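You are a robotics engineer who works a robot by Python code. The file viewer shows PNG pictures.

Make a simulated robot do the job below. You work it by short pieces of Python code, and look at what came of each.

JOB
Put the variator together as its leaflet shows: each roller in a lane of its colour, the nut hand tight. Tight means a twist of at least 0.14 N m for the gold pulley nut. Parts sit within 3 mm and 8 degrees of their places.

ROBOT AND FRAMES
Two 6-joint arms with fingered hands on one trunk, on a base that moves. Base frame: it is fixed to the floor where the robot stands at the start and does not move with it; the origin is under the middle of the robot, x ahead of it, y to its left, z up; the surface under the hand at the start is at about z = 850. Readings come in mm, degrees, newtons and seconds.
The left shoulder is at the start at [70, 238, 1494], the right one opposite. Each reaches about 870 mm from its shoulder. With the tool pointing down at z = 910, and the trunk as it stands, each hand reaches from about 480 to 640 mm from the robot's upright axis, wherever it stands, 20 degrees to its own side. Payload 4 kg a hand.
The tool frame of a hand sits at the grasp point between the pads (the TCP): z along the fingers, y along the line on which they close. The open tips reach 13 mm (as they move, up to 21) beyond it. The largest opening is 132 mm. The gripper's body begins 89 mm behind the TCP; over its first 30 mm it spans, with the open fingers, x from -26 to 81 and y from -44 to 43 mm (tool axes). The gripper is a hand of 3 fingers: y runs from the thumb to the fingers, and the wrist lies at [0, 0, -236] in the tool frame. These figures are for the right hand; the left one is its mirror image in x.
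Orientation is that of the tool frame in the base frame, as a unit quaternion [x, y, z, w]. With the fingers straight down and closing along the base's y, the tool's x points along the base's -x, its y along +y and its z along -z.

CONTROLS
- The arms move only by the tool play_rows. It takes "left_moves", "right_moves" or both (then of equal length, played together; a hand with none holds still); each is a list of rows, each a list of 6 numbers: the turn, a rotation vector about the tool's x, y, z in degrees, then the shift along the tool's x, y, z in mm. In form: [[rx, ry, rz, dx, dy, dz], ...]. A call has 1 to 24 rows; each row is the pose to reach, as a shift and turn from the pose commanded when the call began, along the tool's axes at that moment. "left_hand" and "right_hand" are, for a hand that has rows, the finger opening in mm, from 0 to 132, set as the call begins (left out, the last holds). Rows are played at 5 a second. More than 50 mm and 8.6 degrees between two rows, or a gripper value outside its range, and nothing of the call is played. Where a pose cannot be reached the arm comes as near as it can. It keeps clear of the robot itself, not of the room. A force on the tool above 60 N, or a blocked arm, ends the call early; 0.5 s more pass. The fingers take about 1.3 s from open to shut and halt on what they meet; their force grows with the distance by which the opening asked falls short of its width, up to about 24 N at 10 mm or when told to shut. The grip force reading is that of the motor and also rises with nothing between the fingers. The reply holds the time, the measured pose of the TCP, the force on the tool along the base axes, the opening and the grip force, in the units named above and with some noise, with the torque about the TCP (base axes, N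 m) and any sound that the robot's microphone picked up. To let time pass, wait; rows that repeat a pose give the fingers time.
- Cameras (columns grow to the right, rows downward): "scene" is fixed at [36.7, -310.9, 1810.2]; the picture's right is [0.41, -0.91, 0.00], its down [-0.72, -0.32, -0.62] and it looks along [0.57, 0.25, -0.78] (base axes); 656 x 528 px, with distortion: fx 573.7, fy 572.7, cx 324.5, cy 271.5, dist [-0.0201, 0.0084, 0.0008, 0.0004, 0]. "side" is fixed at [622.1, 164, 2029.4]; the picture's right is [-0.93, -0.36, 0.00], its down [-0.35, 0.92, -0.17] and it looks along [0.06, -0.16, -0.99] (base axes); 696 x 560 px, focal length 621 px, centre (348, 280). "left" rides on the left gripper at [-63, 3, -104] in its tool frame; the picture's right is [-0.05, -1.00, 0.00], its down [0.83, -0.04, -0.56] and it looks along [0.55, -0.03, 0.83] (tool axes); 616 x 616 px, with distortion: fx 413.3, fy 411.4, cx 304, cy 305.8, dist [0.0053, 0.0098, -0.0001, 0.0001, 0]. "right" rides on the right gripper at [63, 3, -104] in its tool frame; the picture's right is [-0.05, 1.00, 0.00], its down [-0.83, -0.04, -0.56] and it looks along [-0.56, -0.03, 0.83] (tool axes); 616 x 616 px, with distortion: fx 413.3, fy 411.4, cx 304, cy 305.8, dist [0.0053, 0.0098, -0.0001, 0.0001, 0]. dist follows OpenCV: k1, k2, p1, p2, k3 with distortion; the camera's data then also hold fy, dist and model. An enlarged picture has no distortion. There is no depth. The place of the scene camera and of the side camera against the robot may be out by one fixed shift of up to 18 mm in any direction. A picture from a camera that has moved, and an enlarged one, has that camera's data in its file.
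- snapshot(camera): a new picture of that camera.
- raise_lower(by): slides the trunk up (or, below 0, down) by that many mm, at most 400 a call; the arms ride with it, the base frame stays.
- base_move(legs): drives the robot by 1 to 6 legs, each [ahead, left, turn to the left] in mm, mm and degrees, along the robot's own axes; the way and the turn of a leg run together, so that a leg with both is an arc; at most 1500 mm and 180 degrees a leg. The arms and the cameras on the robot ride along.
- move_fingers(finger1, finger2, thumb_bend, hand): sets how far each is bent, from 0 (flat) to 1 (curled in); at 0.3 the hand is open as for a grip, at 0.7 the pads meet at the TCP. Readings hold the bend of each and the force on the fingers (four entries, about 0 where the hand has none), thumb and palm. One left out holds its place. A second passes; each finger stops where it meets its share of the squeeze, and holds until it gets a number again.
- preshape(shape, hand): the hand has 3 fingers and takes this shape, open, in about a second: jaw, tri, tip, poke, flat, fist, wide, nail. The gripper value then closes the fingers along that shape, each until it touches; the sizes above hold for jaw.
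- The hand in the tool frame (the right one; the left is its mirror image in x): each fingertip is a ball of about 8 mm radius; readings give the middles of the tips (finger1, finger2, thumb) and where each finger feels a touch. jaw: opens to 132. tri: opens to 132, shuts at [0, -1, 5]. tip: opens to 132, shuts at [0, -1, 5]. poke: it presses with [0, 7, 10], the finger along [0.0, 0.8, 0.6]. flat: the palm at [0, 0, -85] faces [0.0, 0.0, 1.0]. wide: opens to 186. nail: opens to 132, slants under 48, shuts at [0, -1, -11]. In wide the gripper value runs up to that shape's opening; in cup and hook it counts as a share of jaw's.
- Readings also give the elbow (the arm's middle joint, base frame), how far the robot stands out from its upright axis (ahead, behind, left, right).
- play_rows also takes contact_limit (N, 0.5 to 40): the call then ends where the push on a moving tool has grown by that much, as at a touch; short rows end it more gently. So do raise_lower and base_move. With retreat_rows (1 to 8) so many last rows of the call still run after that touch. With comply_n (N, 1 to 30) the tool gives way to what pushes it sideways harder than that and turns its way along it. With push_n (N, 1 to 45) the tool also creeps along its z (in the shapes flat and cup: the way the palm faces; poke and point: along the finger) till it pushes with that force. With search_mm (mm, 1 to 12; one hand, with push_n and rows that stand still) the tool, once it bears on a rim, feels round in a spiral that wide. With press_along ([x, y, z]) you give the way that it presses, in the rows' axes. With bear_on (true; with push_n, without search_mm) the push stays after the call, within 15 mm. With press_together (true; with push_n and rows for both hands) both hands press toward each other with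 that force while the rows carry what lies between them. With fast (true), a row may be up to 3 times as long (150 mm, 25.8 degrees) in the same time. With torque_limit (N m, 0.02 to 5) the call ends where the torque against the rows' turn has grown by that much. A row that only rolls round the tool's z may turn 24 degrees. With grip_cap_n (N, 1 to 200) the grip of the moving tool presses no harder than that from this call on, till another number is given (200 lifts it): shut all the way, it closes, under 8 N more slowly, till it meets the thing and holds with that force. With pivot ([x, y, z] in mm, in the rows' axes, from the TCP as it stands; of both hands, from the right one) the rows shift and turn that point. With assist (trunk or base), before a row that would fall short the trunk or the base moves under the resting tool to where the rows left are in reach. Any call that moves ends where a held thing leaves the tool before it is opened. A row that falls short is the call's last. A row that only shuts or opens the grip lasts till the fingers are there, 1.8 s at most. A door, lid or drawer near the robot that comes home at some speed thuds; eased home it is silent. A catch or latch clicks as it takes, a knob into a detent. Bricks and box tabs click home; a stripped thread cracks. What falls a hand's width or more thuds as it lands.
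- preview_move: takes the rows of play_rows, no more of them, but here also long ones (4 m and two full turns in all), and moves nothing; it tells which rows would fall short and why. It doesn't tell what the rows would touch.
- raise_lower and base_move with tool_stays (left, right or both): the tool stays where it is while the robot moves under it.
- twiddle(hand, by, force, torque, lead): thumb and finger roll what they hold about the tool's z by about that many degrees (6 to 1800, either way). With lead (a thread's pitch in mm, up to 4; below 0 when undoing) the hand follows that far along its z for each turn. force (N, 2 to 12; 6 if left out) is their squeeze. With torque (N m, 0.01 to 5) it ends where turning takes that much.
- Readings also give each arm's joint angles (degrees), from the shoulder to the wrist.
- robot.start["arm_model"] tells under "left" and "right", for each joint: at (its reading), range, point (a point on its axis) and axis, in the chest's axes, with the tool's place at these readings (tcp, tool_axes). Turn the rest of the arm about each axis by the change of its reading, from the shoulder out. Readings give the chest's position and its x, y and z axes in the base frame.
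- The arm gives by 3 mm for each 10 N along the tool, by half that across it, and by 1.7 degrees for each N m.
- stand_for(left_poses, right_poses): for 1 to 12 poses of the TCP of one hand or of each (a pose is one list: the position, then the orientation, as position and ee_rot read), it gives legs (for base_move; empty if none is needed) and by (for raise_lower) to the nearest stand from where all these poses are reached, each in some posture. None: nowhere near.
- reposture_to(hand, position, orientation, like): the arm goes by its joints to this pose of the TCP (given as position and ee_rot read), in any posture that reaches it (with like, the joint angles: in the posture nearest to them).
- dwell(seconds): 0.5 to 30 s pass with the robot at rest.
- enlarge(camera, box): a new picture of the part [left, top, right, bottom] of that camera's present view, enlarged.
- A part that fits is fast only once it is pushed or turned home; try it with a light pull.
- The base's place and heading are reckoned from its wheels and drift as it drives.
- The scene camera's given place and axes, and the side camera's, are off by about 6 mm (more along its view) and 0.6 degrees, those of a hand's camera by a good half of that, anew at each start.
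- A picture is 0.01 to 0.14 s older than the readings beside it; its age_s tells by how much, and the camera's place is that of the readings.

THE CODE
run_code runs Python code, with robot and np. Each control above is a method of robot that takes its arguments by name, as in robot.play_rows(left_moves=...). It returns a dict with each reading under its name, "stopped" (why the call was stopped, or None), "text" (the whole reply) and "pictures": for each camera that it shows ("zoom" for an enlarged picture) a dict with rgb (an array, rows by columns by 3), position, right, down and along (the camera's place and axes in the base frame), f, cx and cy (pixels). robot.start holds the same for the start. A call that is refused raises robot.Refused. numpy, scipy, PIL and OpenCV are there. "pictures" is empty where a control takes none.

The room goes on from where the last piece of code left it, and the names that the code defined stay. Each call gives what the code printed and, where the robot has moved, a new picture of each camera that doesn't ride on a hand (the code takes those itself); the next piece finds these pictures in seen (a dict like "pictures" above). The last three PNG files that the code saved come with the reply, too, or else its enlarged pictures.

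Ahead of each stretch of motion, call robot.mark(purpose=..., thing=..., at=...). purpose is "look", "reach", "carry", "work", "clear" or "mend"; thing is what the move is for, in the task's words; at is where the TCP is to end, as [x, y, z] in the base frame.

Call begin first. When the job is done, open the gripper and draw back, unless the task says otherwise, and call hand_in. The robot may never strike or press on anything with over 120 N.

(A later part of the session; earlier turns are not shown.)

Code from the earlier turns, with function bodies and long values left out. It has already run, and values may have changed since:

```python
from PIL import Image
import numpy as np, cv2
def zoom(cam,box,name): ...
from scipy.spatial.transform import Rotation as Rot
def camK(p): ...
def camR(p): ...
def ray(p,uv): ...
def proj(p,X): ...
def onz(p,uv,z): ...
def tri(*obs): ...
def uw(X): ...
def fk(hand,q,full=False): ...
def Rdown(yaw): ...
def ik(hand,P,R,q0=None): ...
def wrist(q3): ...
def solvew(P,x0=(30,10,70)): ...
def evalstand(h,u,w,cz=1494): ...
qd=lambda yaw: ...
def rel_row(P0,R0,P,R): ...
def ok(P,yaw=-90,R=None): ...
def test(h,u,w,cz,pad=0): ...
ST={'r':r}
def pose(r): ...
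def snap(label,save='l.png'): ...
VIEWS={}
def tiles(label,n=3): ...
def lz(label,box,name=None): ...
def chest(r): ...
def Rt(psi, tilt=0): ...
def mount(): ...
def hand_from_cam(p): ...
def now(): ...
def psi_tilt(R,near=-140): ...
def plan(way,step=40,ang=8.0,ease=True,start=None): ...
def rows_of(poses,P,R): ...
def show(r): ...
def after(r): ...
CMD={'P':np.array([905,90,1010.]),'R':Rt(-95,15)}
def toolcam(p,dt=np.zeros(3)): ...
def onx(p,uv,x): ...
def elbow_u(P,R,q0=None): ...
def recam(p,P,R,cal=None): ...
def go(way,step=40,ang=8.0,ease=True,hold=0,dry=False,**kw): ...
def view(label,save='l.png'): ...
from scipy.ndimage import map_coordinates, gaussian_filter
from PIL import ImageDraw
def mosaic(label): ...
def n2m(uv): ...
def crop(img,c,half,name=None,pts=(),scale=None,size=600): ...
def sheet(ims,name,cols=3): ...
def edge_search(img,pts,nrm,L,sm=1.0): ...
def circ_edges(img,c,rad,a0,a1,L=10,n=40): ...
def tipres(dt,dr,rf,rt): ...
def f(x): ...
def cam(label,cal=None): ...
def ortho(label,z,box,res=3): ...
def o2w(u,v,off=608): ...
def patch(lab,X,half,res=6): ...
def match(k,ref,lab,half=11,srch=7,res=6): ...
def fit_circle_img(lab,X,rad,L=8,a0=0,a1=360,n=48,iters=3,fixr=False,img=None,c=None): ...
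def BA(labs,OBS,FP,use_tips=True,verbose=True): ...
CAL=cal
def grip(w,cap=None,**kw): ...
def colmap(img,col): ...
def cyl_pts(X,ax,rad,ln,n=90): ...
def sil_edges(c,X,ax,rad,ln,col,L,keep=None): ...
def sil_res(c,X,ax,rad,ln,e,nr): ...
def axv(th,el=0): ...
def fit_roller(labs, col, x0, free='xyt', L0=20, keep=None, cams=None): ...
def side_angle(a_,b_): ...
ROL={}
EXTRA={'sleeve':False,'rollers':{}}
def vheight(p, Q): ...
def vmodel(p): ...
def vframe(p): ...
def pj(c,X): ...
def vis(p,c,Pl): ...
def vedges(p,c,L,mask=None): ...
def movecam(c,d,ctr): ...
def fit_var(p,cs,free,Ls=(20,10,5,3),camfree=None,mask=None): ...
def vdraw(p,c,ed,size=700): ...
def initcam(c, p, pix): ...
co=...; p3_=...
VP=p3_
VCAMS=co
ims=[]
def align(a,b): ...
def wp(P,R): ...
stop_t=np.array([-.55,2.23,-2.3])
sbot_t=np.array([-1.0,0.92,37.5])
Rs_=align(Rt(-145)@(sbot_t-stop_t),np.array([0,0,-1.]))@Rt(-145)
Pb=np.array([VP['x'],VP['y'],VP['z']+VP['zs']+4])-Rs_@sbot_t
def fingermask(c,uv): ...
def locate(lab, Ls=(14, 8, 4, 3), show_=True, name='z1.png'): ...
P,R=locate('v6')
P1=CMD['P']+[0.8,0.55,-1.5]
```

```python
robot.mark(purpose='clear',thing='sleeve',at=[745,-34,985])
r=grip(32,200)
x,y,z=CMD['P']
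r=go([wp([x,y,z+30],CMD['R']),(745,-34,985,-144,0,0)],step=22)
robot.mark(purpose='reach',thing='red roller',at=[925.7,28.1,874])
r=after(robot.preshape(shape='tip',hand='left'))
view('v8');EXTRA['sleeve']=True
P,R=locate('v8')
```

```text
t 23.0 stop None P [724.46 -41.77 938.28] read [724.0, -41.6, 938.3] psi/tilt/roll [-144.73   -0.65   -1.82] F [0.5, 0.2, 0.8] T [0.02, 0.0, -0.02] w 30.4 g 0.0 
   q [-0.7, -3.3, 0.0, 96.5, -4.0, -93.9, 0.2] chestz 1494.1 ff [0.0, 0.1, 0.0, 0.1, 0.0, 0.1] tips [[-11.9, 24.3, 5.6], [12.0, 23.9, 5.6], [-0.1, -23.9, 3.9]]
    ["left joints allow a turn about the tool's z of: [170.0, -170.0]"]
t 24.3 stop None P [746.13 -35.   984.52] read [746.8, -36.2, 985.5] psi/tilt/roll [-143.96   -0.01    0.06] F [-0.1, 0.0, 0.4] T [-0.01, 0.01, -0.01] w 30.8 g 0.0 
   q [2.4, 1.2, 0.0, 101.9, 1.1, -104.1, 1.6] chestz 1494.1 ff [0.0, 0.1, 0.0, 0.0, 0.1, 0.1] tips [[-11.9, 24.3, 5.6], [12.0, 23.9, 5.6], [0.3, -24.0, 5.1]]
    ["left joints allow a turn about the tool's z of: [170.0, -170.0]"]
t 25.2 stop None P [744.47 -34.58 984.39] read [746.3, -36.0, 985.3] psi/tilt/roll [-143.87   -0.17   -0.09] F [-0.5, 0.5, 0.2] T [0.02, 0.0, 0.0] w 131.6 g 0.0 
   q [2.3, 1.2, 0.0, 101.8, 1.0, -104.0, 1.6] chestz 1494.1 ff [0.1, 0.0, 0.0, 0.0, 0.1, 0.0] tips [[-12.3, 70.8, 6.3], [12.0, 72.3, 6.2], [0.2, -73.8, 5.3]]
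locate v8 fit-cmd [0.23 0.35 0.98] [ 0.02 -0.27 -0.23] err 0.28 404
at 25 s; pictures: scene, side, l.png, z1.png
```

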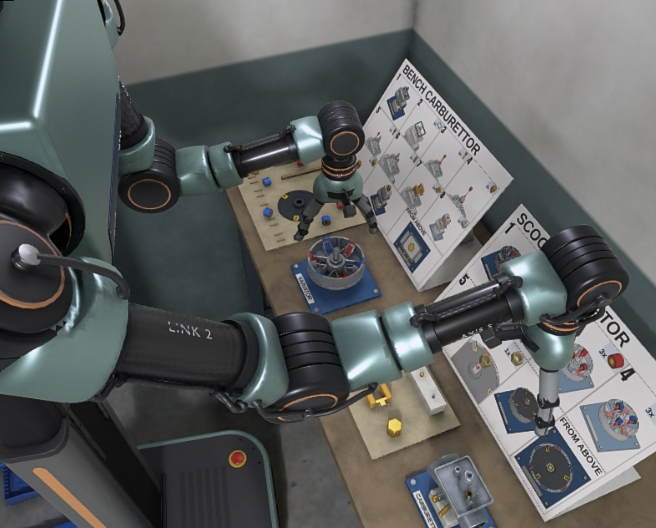

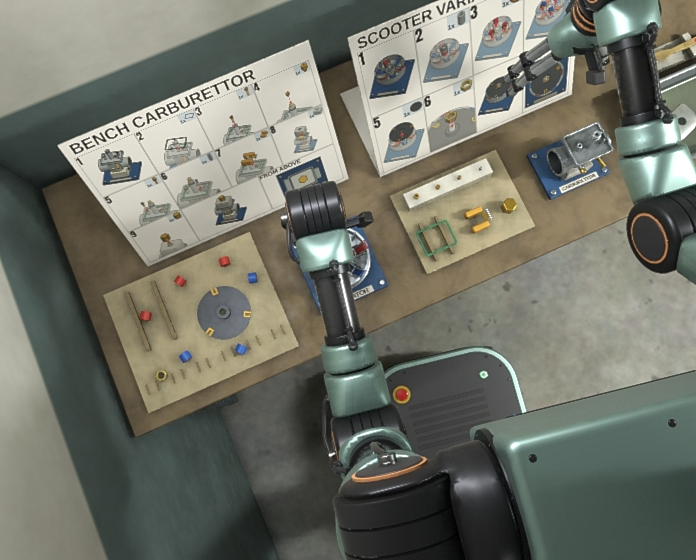

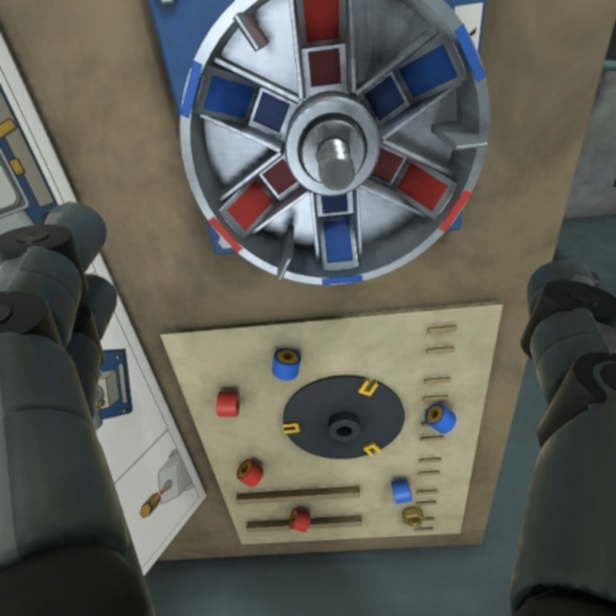

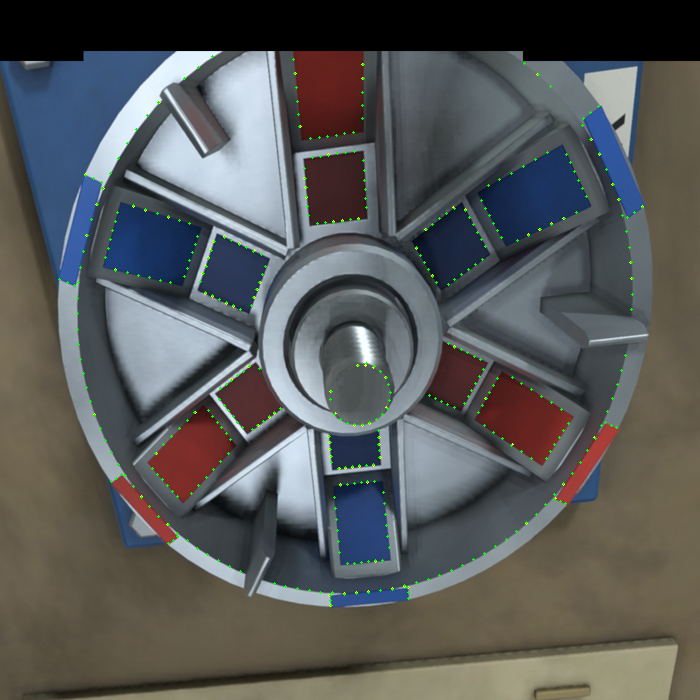

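```python
Rv,tv=vframe(VP)
def loc2w(L_): return np.atleast_2d(L_)@Rv.T+tv
def vortho(c,z,box,res=8,k=0):
    x=np.arange(box[0],box[2],1/res);y=np.arange(box[3],box[1],-1/res);X,Y=np.meshgrid(x,y)
    L_=np.stack([X,Y,np.full_like(X,z)],-1).reshape(-1,3)@Rot.from_euler('z',60*k,degrees=True).as_matrix().T
    uv=pj(c,loc2w(L_)).reshape(*X.shape,2).astype(np.float32)
    im=Image.fromarray(cv2.remap(c['rgb'],uv[...,0],uv[...,1],cv2.INTER_CUBIC));d=ImageDraw.Draw(im)
    for gx in range(int(np.ceil(box[0]/5))*5,int(box[2]),5):
        for gy in range(int(np.ceil(box[1]/5))*5,int(box[3]),5):
            u,v=(gx-box[0])*res,(box[3]-gy)*res;d.ellipse([u-1,v-1,u+1,v+1],fill='yellow' if gy else 'lime')
    return im
P,R=locate('v7',show_=False)
sheet([vortho(c,11.3,[10,-25,60,35],9) for c in [cam('v8'),cam('v6'),VCAMS[0],VCAMS[2]]],'z1.png',4)
sheet([vortho(c,35,[20,5,60,40],11) for c in [cam('v8'),cam('v6'),VCAMS[0],VCAMS[2]]],'z2.png',4)
zz=robot.enlarge(camera='scene',box=[290,225,385,320])['pictures']['zoom'];zz.update({k:VCAMS[4][k] for k in('position','right','down','along')})
sheet([vortho(c,20,[-22,-22,22,22],12) for c in [cam('v8'),zz]],'z3.png',2)
```

```text
locate v7 fit-cmd [0.13 0.11 0.23] [0.11 0.06 0.06] err 0.32 292
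at 25 s; pictures: z1.png, z2.png, z3.png
```

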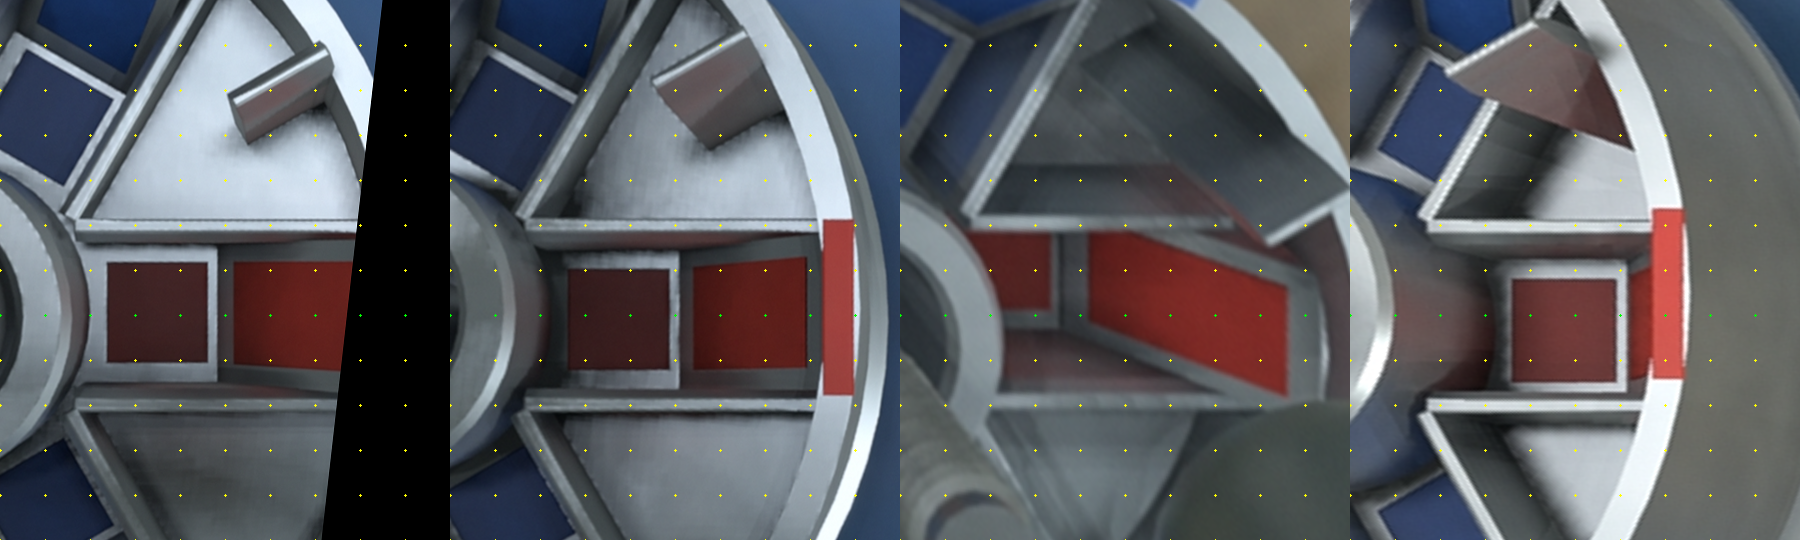

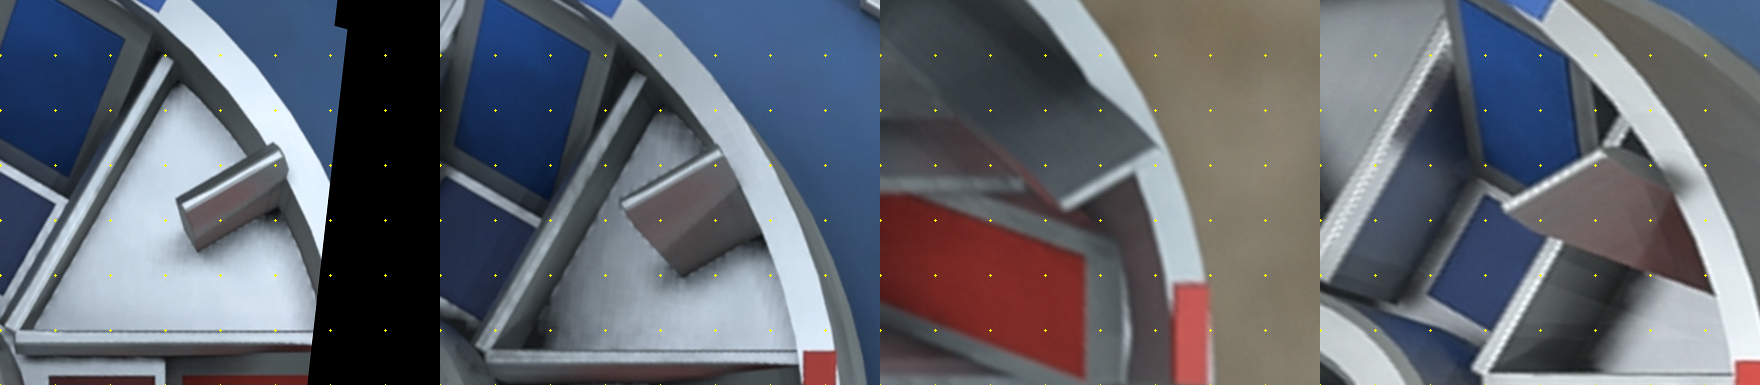

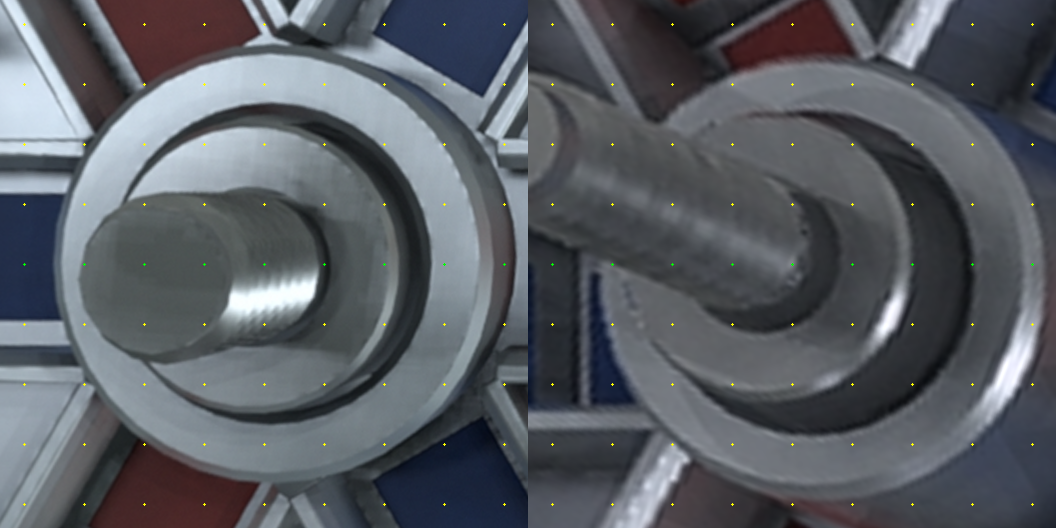

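```python
def sil_edges(c,X,ax,rad,ln,col,L,keep=None):
    uv=proj(c,cyl_pts(X,ax,rad,ln))
    hull=cv2.convexHull(uv.astype(np.float32))[:,0].astype(float);hull=np.vstack([hull,hull[:1]])
    s=np.r_[0,np.cumsum(np.linalg.norm(np.diff(hull,axis=0),axis=1))];t=np.linspace(0,s[-1],120,endpoint=False)
    I=lambda t:np.c_[np.interp(t%s[-1],s,hull[:,0]),np.interp(t%s[-1],s,hull[:,1])]
    pts=I(t);tg=I(t+1.5)-I(t-1.5);nr=np.c_[tg[:,1],-tg[:,0]];nr/=np.linalg.norm(nr,axis=1)[:,None]
    if ((pts-pts.mean(0))*nr).sum()<0: nr=-nr
    ts=np.arange(-L,L+.01,.5);Q=pts[:,None]+nr[:,None]*ts[None,:,None]
    prof=np.stack([map_coordinates(c['rgb'][...,k],[Q[...,1],Q[...,0]],order=1,output=np.float32) for k in range(3)],-1)
    cm=(prof[...,0]-prof[...,1]) if col=='R' else (prof[...,2]-prof[...,0])
    g=-gaussian_filter(cm,(0,1.6),order=(0,1));k=np.arange(len(g))
    pk=np.zeros_like(g,bool);pk[:,1:-1]=(g[:,1:-1]>=g[:,:-2])&(g[:,1:-1]>g[:,2:])&(g[:,1:-1]>np.maximum(1.8,.3*g.max(1))[:,None])
    i=len(ts)-1-pk[:,::-1].argmax(1);good=pk.any(1)
    e=pts+nr*ts[i][:,None]
    if keep is not None: good&=keep(e)
    return e[good],nr[good]
MATZ=856.0;RR,RL=9.9,15.
ims=[]
x,er,n,im=fit_roller(['v0','v8','v6'],'R',[988.9,93,866,170,RR,RL,0],'xyzt');ROL['R2']=x;ims+=im;print(x,er,n)
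X=onz(cam('v8'),n2m((300,519)),866);x,er,n,im=fit_roller(['v8','v6'],'R',[*X,20,RR,RL,0],'xyt',L0=10);ROL['R1']=x;ims+=im;print(x,er,n)
for k,labs in [('B3',['v0','v1','v2']),('B1',['v0','v1']),('R3',['v0','v1'])]:
    x,er,n,im=fit_roller(labs,k[0],[*ROL[k][:4],RR,RL,0],'xyzt',L0=12);ROL[k]=x;ims+=im;print(k,x,er,n)
sheet(ims,'z1.png',6)
X=ROL['R3'];psi=X[3]-270
w_=[(850,-2,965,-142,0,0),(X[0],X[1],912,psi,0,0)]
if go(w_,dry=True):
    r=go(w_,step=36,left_hand=32);view('v9')
```

```text
[990.64  93.11 864.04 169.99   9.9   15.     0.  ] 1.2639144103905757 241
[1023.9   176.46  866.     27.74    9.9    15.      0.  ] 0.9453853692438463 183
B3 [922.61 218.04 867.04 148.28   9.9   15.     0.  ] 0.5018278182290894 358
B1 [ 864.42   38.05  867.02 -150.24    9.9    15.      0.  ] 0.9239973329469804 240
R3 [925.74  28.4  866.97 128.57   9.9   15.     0.  ] 0.49815366956317236 239
7 every row is in reach
t 27.2 stop None P [926.03  27.19 912.57] read [926.6, 26.5, 913.1] psi/tilt/roll [-141.49    0.12    0.11] F [0.8, 0.4, -0.2] T [0.03, 0.01, 0.01] w 34.3 g 0.0 
   q [15.0, 23.5, 0.0, 65.9, 22.9, -82.7, -5.7] chestz 1494.1 ff [0.0, 0.1, 0.0, 0.0, 0.0, 0.1] tips [[-12.0, 22.1, 4.7], [12.9, 21.6, 4.9], [0.5, -28.1, 4.1]]
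    ["left joints allow a turn about the tool's z of: [160.0, -170.0]"]
at 27 s; pictures: scene, side, z1.png, l.png
```

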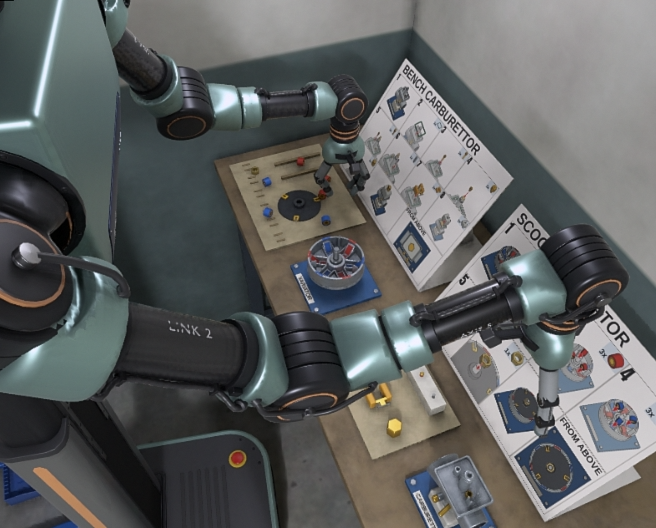

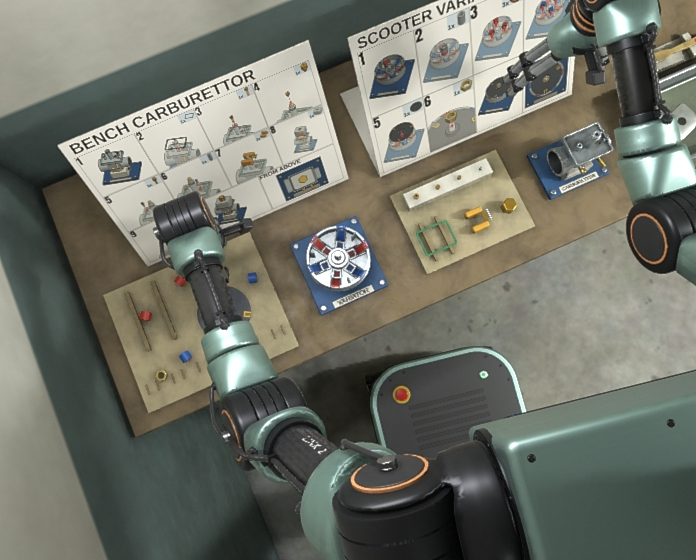

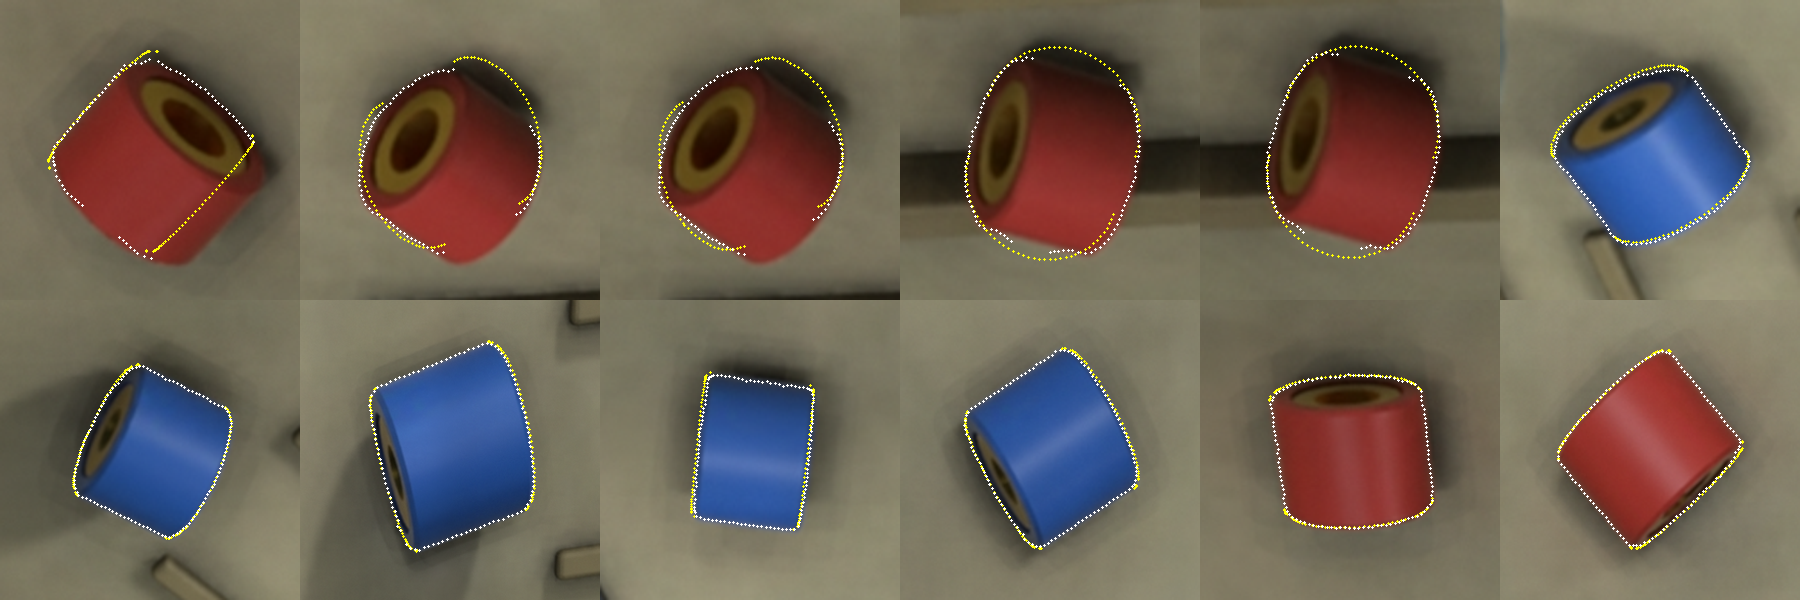

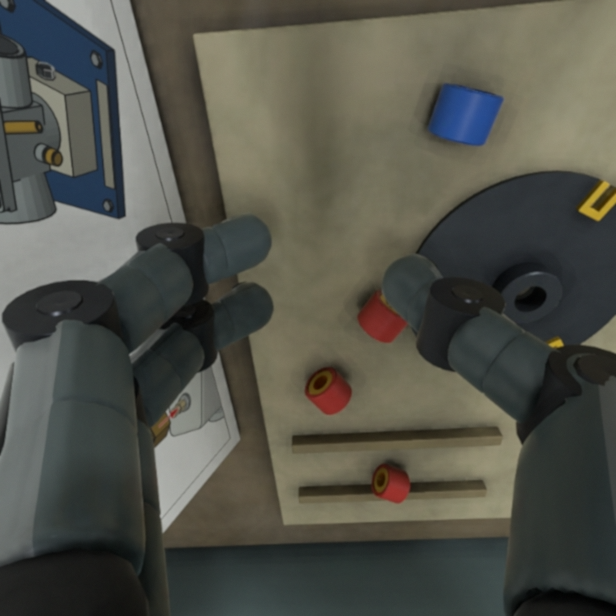

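```python
c=cam('v9')
for n_,uv in [('red a',(382,315)),('red b',(329,390)),('red c',(391,483)),('blue',(466,114))]: print(n_,onz(c,n2m(uv),866))
print('hub',onz(c,n2m((533,297)),870))
c8=cam('v8')
for n_,uv in [('R3',(227,403)),('R2',(250,472)),('R1',(300,519)),('B1',(286,363))]: print(n_,onz(c8,n2m(uv),866))
print(ROL)
z=zoom('scene',[225,135,385,255],'z1.png')
z=zoom('side',[90,200,310,420],'z2.png')
p,_=snap('x')
```

```text
red a [937.78  79.19 866.  ]
red b [987.5   93.69 866.  ]
red c [1020.53  177.27  866.  ]
blue [863.33  39.17 866.  ]
hub [888.05 117.13 870.  ]
R3 [926.82  27.97 866.  ]
R2 [989.74  92.88 866.  ]
R1 [1023.1  176.7  866. ]
B1 [864.61  38.55 866.  ]
{'R3': array([925.74,  28.4 , 866.97, 128.57,   9.9 ,  15.  ,   0.  ]), 'B1': array([ 864.42,   38.05,  867.02, -150.24,    9.9 ,   15.  ,    0.  ]), 'B2': array([832.48, 168.39, 866.33,  87.3 ,   9.77,  15.  ,   0.  ]), 'B3': array([922.61, 218.04, 867.04, 148.28,   9.9 ,  15.  ,   0.  ]), 'R2': array([990.64,  93.11, 864.04, 169.99,   9.9 ,  15.  ,   0.  ]), 'R1': array([1023.9 ,  176.46,  866.  ,   27.74,    9.9 ,   15.  ,    0.  ])}
z1.png (527, 656, 3) {'position': array([  36.6, -310.9, 1810.2]), 'right': array([ 0.41, -0.91,  0.  ]), 'down': array([-0.72, -0.32, -0.62]), 'along': array([ 0.57,  0.25, -0.78]), 'f': 2347.9, 'cx': 408.0, 'cy': 577.8, 'age_s': 0.099}
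z2.png (560, 696, 3) {'position': array([ 622. ,  164. , 2029.4]), 'right': array([-0.93, -0.36,  0.  ]), 'down': array([-0.35,  0.92, -0.17]), 'along': array([ 0.06, -0.16, -0.99]), 'f': 1581.4, 'cx': 724.7, 'cy': 203.6, 'age_s': 0.047}
at 27 s; pictures: z1.png, z2.png, l.png
```

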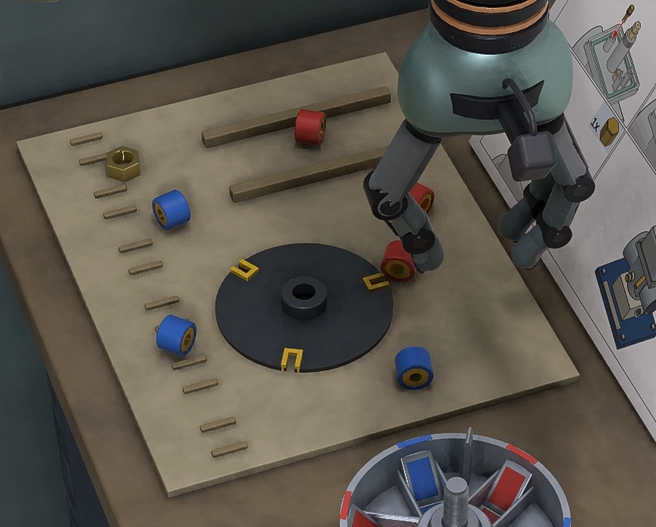

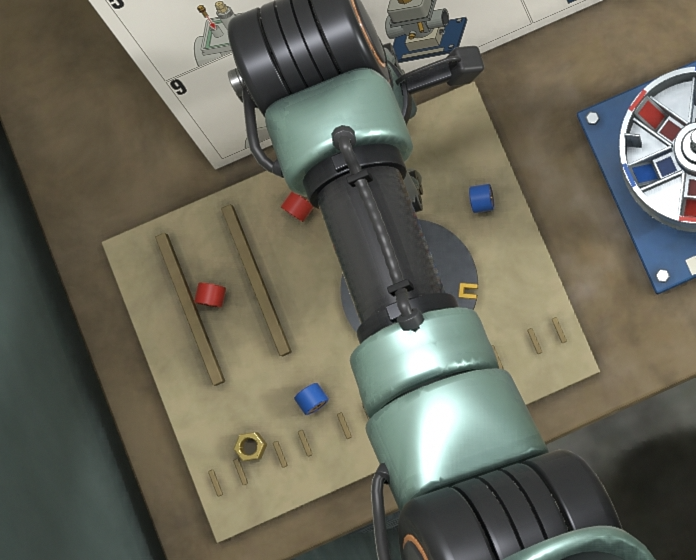

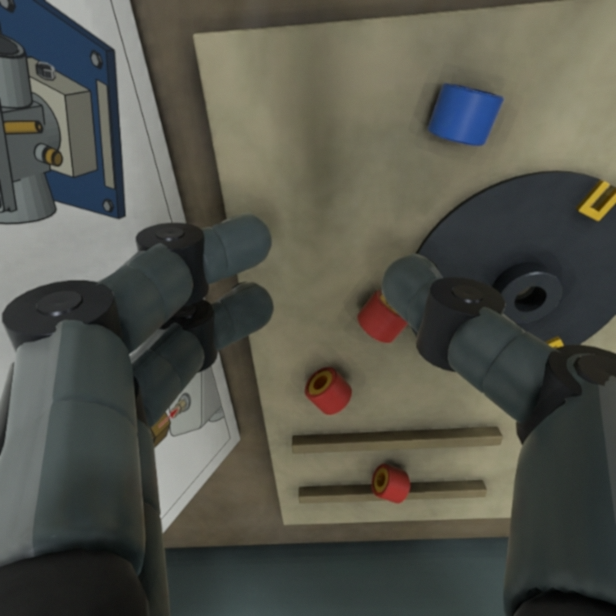

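```python
from scipy.optimize import minimize
def roller_init(cs,col,X,z=866.):
    data=[]
    for c in cs:
        uv=pj(c,np.array([X]))[0];half=int(22*c['f']/np.linalg.norm(X-c['position'])*1.3);x0,y0=int(uv[0]-half),int(uv[1]-half)
        im=c['rgb'][y0:y0+2*half,x0:x0+2*half].astype(np.float32)+4
        m=(im[...,0]>1.7*im[...,1]) if col=='R' else (im[...,2]>1.9*im[...,0])
        br=(im[...,0]>1.9*im[...,2])&(im[...,1]>1.35*im[...,2])&~m
        data.append((c,x0,y0,m,br))
    def cost(x):
        tot=0
        for c,x0,y0,m,br in data:
            P_=np.array([x[0],x[1],z]);ax=axv(x[2]);uv=pj(c,cyl_pts(P_,ax,RR,RL,24))-[x0,y0]
            S_=np.zeros(m.shape,np.uint8);cv2.fillConvexPoly(S_,(cv2.convexHull(uv.astype(np.float32))*16).astype(np.int32),1,shift=4)
            sg=np.sign((c['position']-P_)@ax);fc=P_+sg*ax*RL/2;F_=np.zeros(m.shape,np.uint8)
            if (c['position']-fc)@ax*sg>0: cv2.fillConvexPoly(F_,(cv2.convexHull((pj(c,cyl_pts(fc,ax,7.3,1.01,24))-[x0,y0]).astype(np.float32))*16).astype(np.int32),1,shift=4)
            S_=S_>0;F_=F_>0
            tot+=((m&~S_).sum()*2+(S_&~F_&~m).sum()*.7+2*(br&S_&~F_).sum()-(br&F_).sum())/max(m.sum(),1)
        return tot
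    best=min((minimize(cost,[X[0],X[1],th],method='Nelder-Mead',options=dict(initial_simplex=[[X[0],X[1],th],[X[0]+2,X[1],th],[X[0],X[1]+2,th],[X[0],X[1],th+10]],xatol=.1,fatol=1e-3,maxfev=120)) for th in range(0,180,30)),key=lambda s:s.fun)
    return np.array([best.x[0],best.x[1],z,best.x[2],RR,RL,0])
ims=[]
for k,labs,X in [('R3',['v9'],[938.5,79.5,866]),('R2',['v0','v8'],[989.7,93,866]),('R2n',['v9'],[987.5,93.7,866]),('R1',['v8'],[1023,176.7,866]),('R1n',['v9'],[1020.5,177.3,866]),('B1n',['v9'],[863.3,39.2,866])]:
    x=roller_init([cam(l) for l in labs],k[0],np.array(X,float));x,er,n,im=fit_roller(labs,k[0],x,'xyt',L0=8);ROL[k]=x;ims+=im;print(k,x,er,n)
sheet(ims,'z1.png',4)
for l in ['v0','v2','v4','v8','v9']: print(l,VIEWS[l]['r']['left_bend'],VIEWS[l]['r']['left_width'],VIEWS[l]['r']['left_fingertips'])
print(ST['r']['text'])
```

```text
R3 [937.38  80.34 866.    12.32   9.9   15.     0.  ] 0.02158377626042844 81
R2 [988.89  93.03 866.    77.9    9.9   15.     0.  ] 0.49719713673271937 222
R2n [988.08  93.48 866.    78.54   9.9   15.     0.  ] 0.489429603776945 120
R1 [1024.47  177.01  866.    101.36    9.9    15.      0.  ] 0.4525601862102416 120
R1n [1020.88  176.85  866.    102.38    9.9    15.      0.  ] 0.3715597368576429 120
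B1n [863.8   38.72 866.    29.95   9.9   15.     0.  ] 0.4947989355277119 120
v0 [0.3, 0.3, 0.3] 131.6 [[-12.1, 74.1, 5.7], [12.1, 73.2, 4.2], [0.0, -75.5, 4.0]]
v2 [0.53, 0.53, 0.53] 56.0 [[-12.0, 35.1, 4.9], [12.0, 35.2, 4.6], [-0.2, -36.7, 3.6]]
v4 [0.65, 0.66, 0.65] 16.5 [[-11.0, 16.2, 5.2], [12.0, 14.9, 5.1], [-0.4, -15.9, 3.7]]
v8 [0.32, 0.31, 0.31] 131.6 [[-12.3, 70.8, 6.3], [12.0, 72.3, 6.2], [0.2, -73.8, 5.3]]
v9 [0.61, 0.62, 0.58] 34.3 [[-12.0, 22.1, 4.7], [12.9, 21.6, 4.9], [0.5, -28.1, 4.1]]
time_s: 27.2
left_position: [926.6, 26.5, 913.1]
left_ee_rot: [0.944, 0.329, -0.002, 0.0]
left_ft_force: [0.8, 0.4, -0.2]
left_torque: [0.03, 0.01, 0.01]
left_width: 34.3
left_gripper_force: 0.0
left_shape: tip
left_bend: [0.61, 0.62, 0.58]
left_finger forces: [0.0, 0.1, 0.0, 0.0, 0.0, 0.1]
left_fingertips: [[-12.0, 22.1, 4.7], [12.9, 21.6, 4.9], [0.5, -28.1, 4.1]]
left_joint angles: [15.0, 23.5, 0.0, 65.9, 22.9, -82.7, -5.7]
left_elbow: [700.7, 243.7, 1217.9]
right_position: [493.8, -409.5, 1102.5]
right_ee_rot: [0.464, 0.886, 0.0, 0.0]
right_ft_force: [0.1, 0.1, 0.0]
right_torque: [0.02, -0.04, -0.02]
right_width: 131.9
right_gripper_force: 0.0
right_shape: jaw
right_bend: [0.3, 0.3, 0.3]
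right_finger forces: [0.1, 0.0, 0.0, 0.0, 0.0, 0.0]
right_fingertips: [[11.9, 73.6, 4.5], [-11.8, 74.3, 5.5], [-0.6, -75.1, 4.3]]
right_joint angles: [37.2, -7.9, 0.0, 72.9, -6.8, -110.1, -87.6]
right_elbow: [303.6, -163.5, 1260.4]
left joints allow a turn about the tool's z of: [160.0, -170.0]
trunk travel left (down, up): [-940.0, 0.0]
robot x, y, heading: [300.3, 176.8, -55.3]
stands out: [634.0, 253.0, 471.0, 299.0]
chest position: [303.9, 176.1, 1494.1]
chest axes: [[0.5689, -0.8224, -0.0027], [0.8224, 0.5689, -0.0006], [0.002, -0.0018, 1.0]]
at 27 s; pictures: z1.png
```

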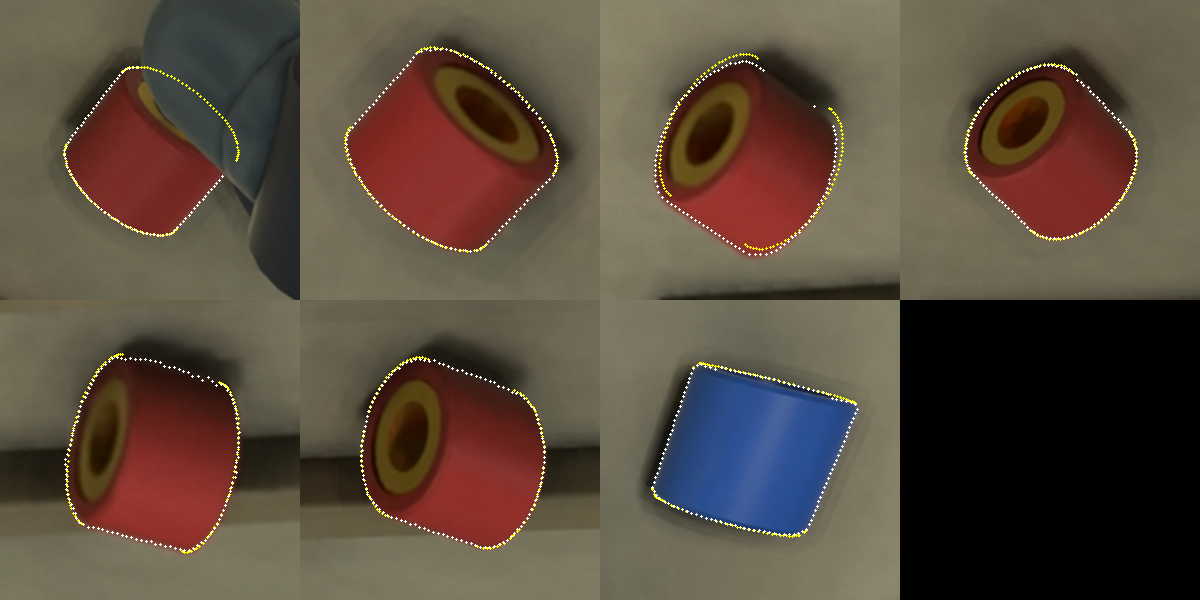

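```python
print('leaflet corner',*tri((cam('v9'),n2m((240,438))),(cam('v1'),n2m((72,226))),(cam('v0'),n2m((36,106)))))
SK=23.5
def pick_pose(x,fing,near,z=None,up=4.0):
    # fing 0: finger1 (tool x=-12), 1: finger2
    psi=x[3]-90+(SK if fing==0 else -SK);psi=(psi-near+90)%180-90+near
    R=Rt(psi);off=np.array([-6 if fing==0 else 6,-0.3,4.5+up])
    return x[:3]-R@off,R,psi
P,R,psi=pick_pose(ROL['R2n'],0,-160);print(P,psi)
robot.mark(purpose='reach',thing='red roller',at=[float(v) for v in P])
w_=[(P[0]-15,P[1]-15,909,psi+8,0,0),(P[0],P[1],900,psi,0,0)]
if go(w_+[(*P,psi,0,0)],dry=True):
    r=go(w_,step=24);view('v10')
    x,er,n,im=fit_roller(['v10'],'R',ROL['R2n'],'xyt',L0=16);print(x,er,n)
    x2,er,n,im2=fit_roller(['v10'],'R',x,'xyzt',L0=8);print(x2,er,n);sheet(im+im2,'z1.png',2)
```

```text
leaflet corner [1059.51   87.76  856.19] [1.2, 0.8, 0.6]
[994.01  94.44 874.5 ] -167.95621544513995
5 every row is in reach
t 29.1 stop None P [994.16  94.41 900.13] read [995.0, 95.6, 901.3] psi/tilt/roll [-167.93    0.25   -0.06] F [0.1, 0.5, 0.7] T [0.02, 0.0, -0.02] w 31.2 g 0.1 
   q [18.8, 31.6, 0.0, 50.8, 31.1, -74.9, -42.7] chestz 1494.5 ff [0.0, 0.0, 0.0, 0.1, 0.0, 0.0] tips [[-12.3, 23.0, 5.4], [12.1, 22.4, 4.8], [-0.2, -25.2, 5.0]]
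    ["left joints allow a turn about the tool's z of: [130.0, -210.0]"]
[988.87  92.18 866.    77.97   9.9   15.     0.  ] 0.5121375200631544 120
[988.87  92.18 866.02  77.98   9.9   15.     0.  ] 0.49474513749900995 120
at 29 s; pictures: scene, side, l.png, z1.png
```

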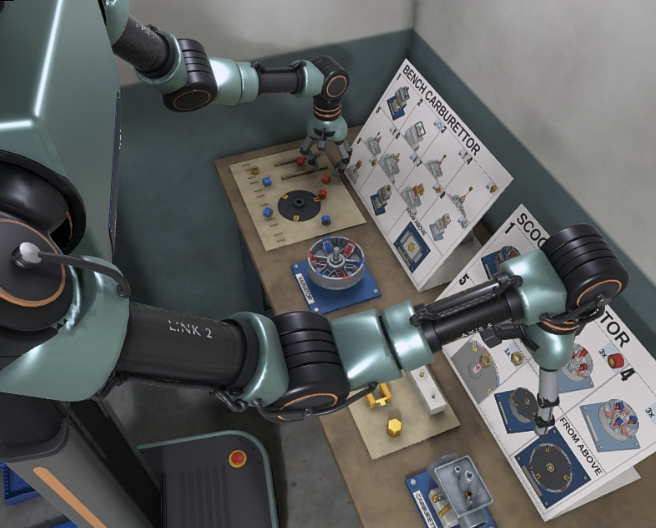

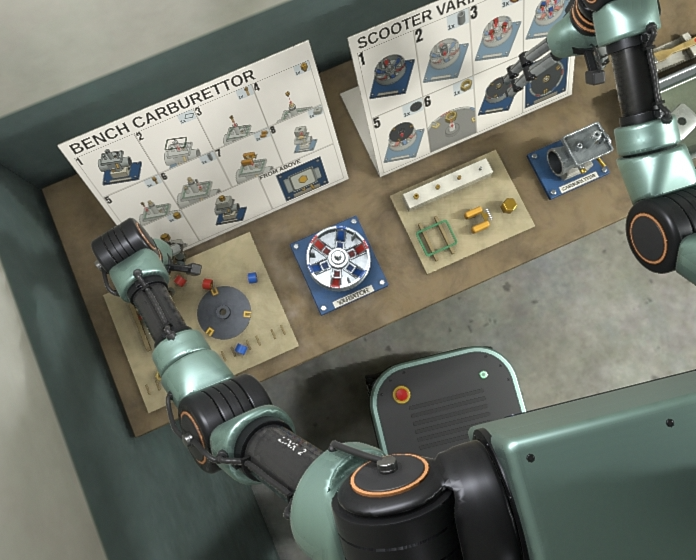

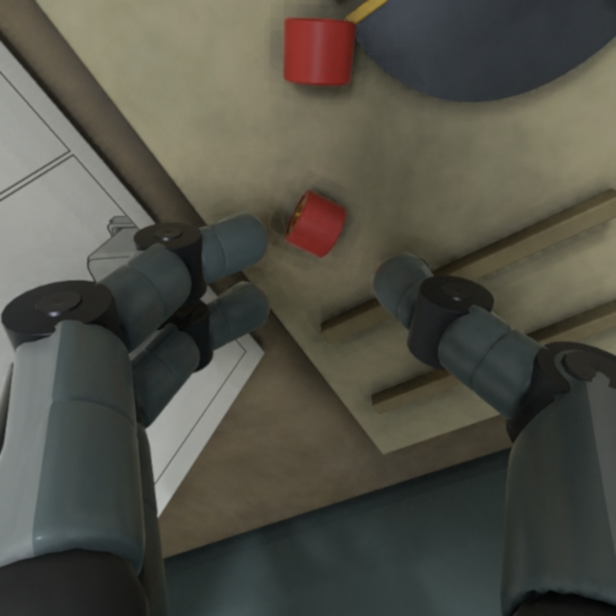

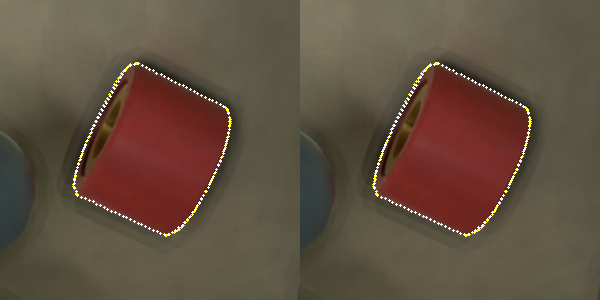

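```python
ROL['R2']=x
P,R,psi=pick_pose(x,0,-168);print(P,psi)
r=go([(*P,psi,0,0)],step=12,grip_cap_n=8)
view('v11',None)
x1,er,n,im=fit_roller(['v11'],'R',x,'xyt',L0=16);print(x1,er,n,'in tool',R.T@(x1[:3]-P))
if np.linalg.norm(x1[:2]-x[:2])<1.5:
    r=after(robot.move_fingers(hand='left',finger1=0.69,finger2=0.49,thumb_bend=0.69));print(r['left_bend'])
    view('v12')
    x2,er,n,im2=fit_roller(['v12'],'R',x1,'xyt',L0=16);print(x2,er,n,'in tool',R.T@(x2[:3]-P));sheet(im+im2,'z1.png',2)
```

```text
[994.81  93.08 874.5 ] -168.53462424848271
t 30.8 stop None P [995.99  91.6  875.25] read [996.7, 91.0, 876.4] psi/tilt/roll [-168.45   -0.13    0.16] F [0.0, -0.2, 0.2] T [0.03, 0.0, 0.0] w 31.2 g 0.1 
   q [22.9, 29.3, 0.0, 41.2, 28.5, -69.4, -46.2] chestz 1494.5 ff [0.0, 0.1, 0.0, 0.1, 0.1, 0.0] tips [[-12.3, 23.0, 5.4], [12.1, 22.4, 4.8], [-0.2, -25.2, 5.0]]
    ["left joints allow a turn about the tool's z of: [120.0, -210.0]"]
[987.99  93.6  866.    77.94   9.9   15.     0.  ] 0.49856654405349143 120 in tool [-6.58 -1.86  8.5 ]
at 31 s; pictures: scene, side, 402_zoom.png, 403_zoom.png, 404_zoom.png
```

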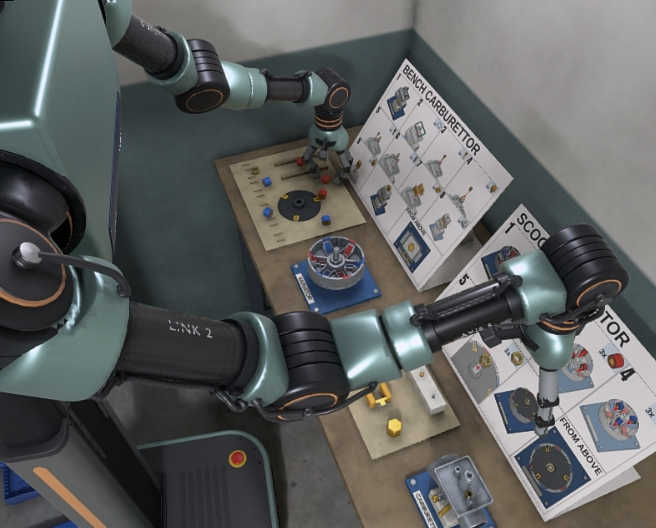

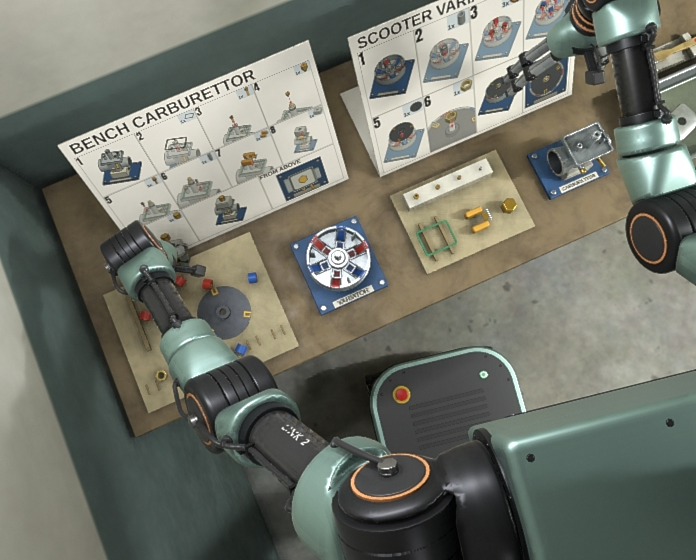

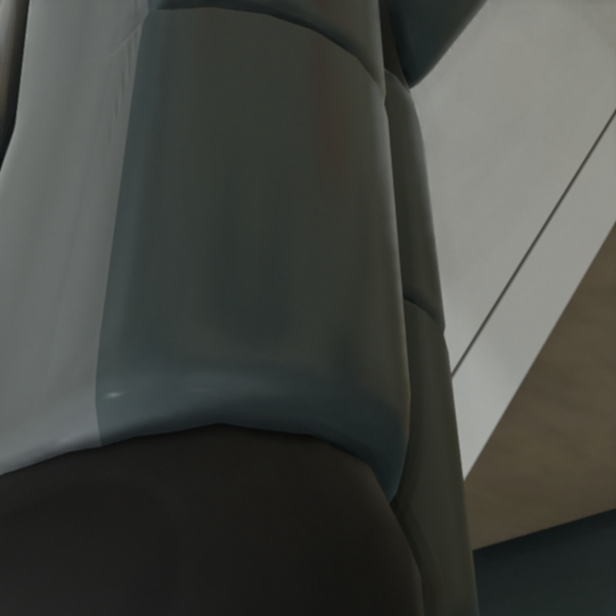

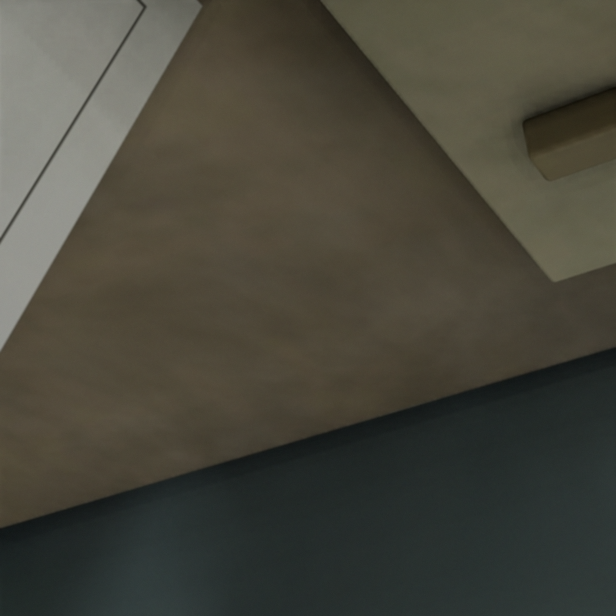

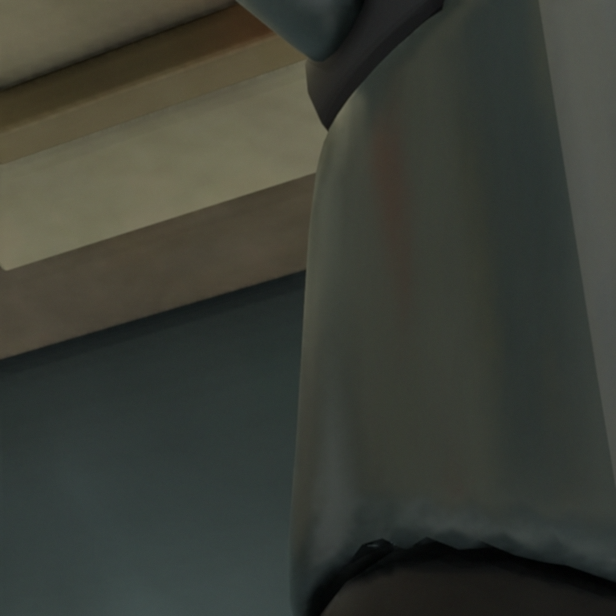

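```python
def sil_edges(c,X,ax,rad,ln,col,L,keep=None):
    uv=pj(c,cyl_pts(X,ax,rad,ln))
    hull=cv2.convexHull(uv.astype(np.float32))[:,0].astype(float);hull=np.vstack([hull,hull[:1]])
    s=np.r_[0,np.cumsum(np.linalg.norm(np.diff(hull,axis=0),axis=1))];t=np.linspace(0,s[-1],120,endpoint=False)
    I=lambda t:np.c_[np.interp(t%s[-1],s,hull[:,0]),np.interp(t%s[-1],s,hull[:,1])]
    pts=I(t);tg=I(t+1.5)-I(t-1.5);nr=np.c_[tg[:,1],-tg[:,0]];nr/=np.linalg.norm(nr,axis=1)[:,None]
    if ((pts-pts.mean(0))*nr).sum()<0: nr=-nr
    ts=np.arange(-L,L+.01,.5);Q=pts[:,None]+nr[:,None]*ts[None,:,None]
    prof=np.stack([map_coordinates(c['rgb'][...,k],[Q[...,1],Q[...,0]],order=1,output=np.float32) for k in range(3)],-1)
    cm=(prof[...,0]-prof[...,1]) if col=='R' else (prof[...,2]-prof[...,0])
    g=-gaussian_filter(cm,(0,1.6),order=(0,1));k=np.arange(len(g))
    pk=np.zeros_like(g,bool);pk[:,1:-1]=(g[:,1:-1]>=g[:,:-2])&(g[:,1:-1]>g[:,2:])&(g[:,1:-1]>np.maximum(1.8,.3*g.max(1))[:,None])
    i=np.clip(len(ts)-1-pk[:,::-1].argmax(1),1,len(ts)-2);good=pk.any(1);a_,b_,c_=g[k,i-1],g[k,i],g[k,i+1]
    e=pts+nr*(ts[i]+.5*np.clip(.5*(a_-c_)/np.minimum(a_-2*b_+c_,-1e-6),-1,1))[:,None]
    if keep is not None: good&=keep(e)
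    return e[good],nr[good]
for labs in (['v10'],['v11']):
    x2,er,n,im2=fit_roller(labs,'R',x if labs==['v10'] else x1,'xytrl',L0=8);print(labs,x2,er,n)
r=after(robot.move_fingers(hand='left',finger1=0.69,finger2=0.49,thumb_bend=0.69));print(r['left_bend'])
view('v12')
x2,er,n,im2=fit_roller(['v12'],'R',x1,'xyt',L0=16);print(x2,er,n,'in tool',R.T@(x2[:3]-P));sheet(im+im2,'z1.png',2)
```

```text
['v10'] [988.85  92.2  866.    77.67   9.95  14.82   0.  ] 0.22489706589627284 120
['v11'] [988.    93.6  866.    77.67   9.95  14.84   0.  ] 0.20970972220922424 120
t 32.1 stop None P [995.97  91.82 875.24] read [996.7, 91.2, 876.3] psi/tilt/roll [-168.43   -0.12    0.17] F [-1.0, -0.1, 0.1] T [-0.02, 0.01, 0.0] w 14.5 g 1.7 
   q [22.9, 29.3, 0.0, 41.2, 28.5, -69.4, -46.2] chestz 1494.5 ff [1.4, 0.0, 0.0, 0.0, 1.4, 0.0] tips [[-11.7, 14.6, 6.2], [12.1, 39.8, 5.0], [-0.1, -11.4, 5.2]]
[0.65, 0.51, 0.69]
[989.1   93.89 866.    74.71   9.9   15.     0.  ] 0.6366239687175685 62 in tool [-5.43 -1.93  8.5 ]
at 32 s; pictures: scene, side, l.png, z1.png
```

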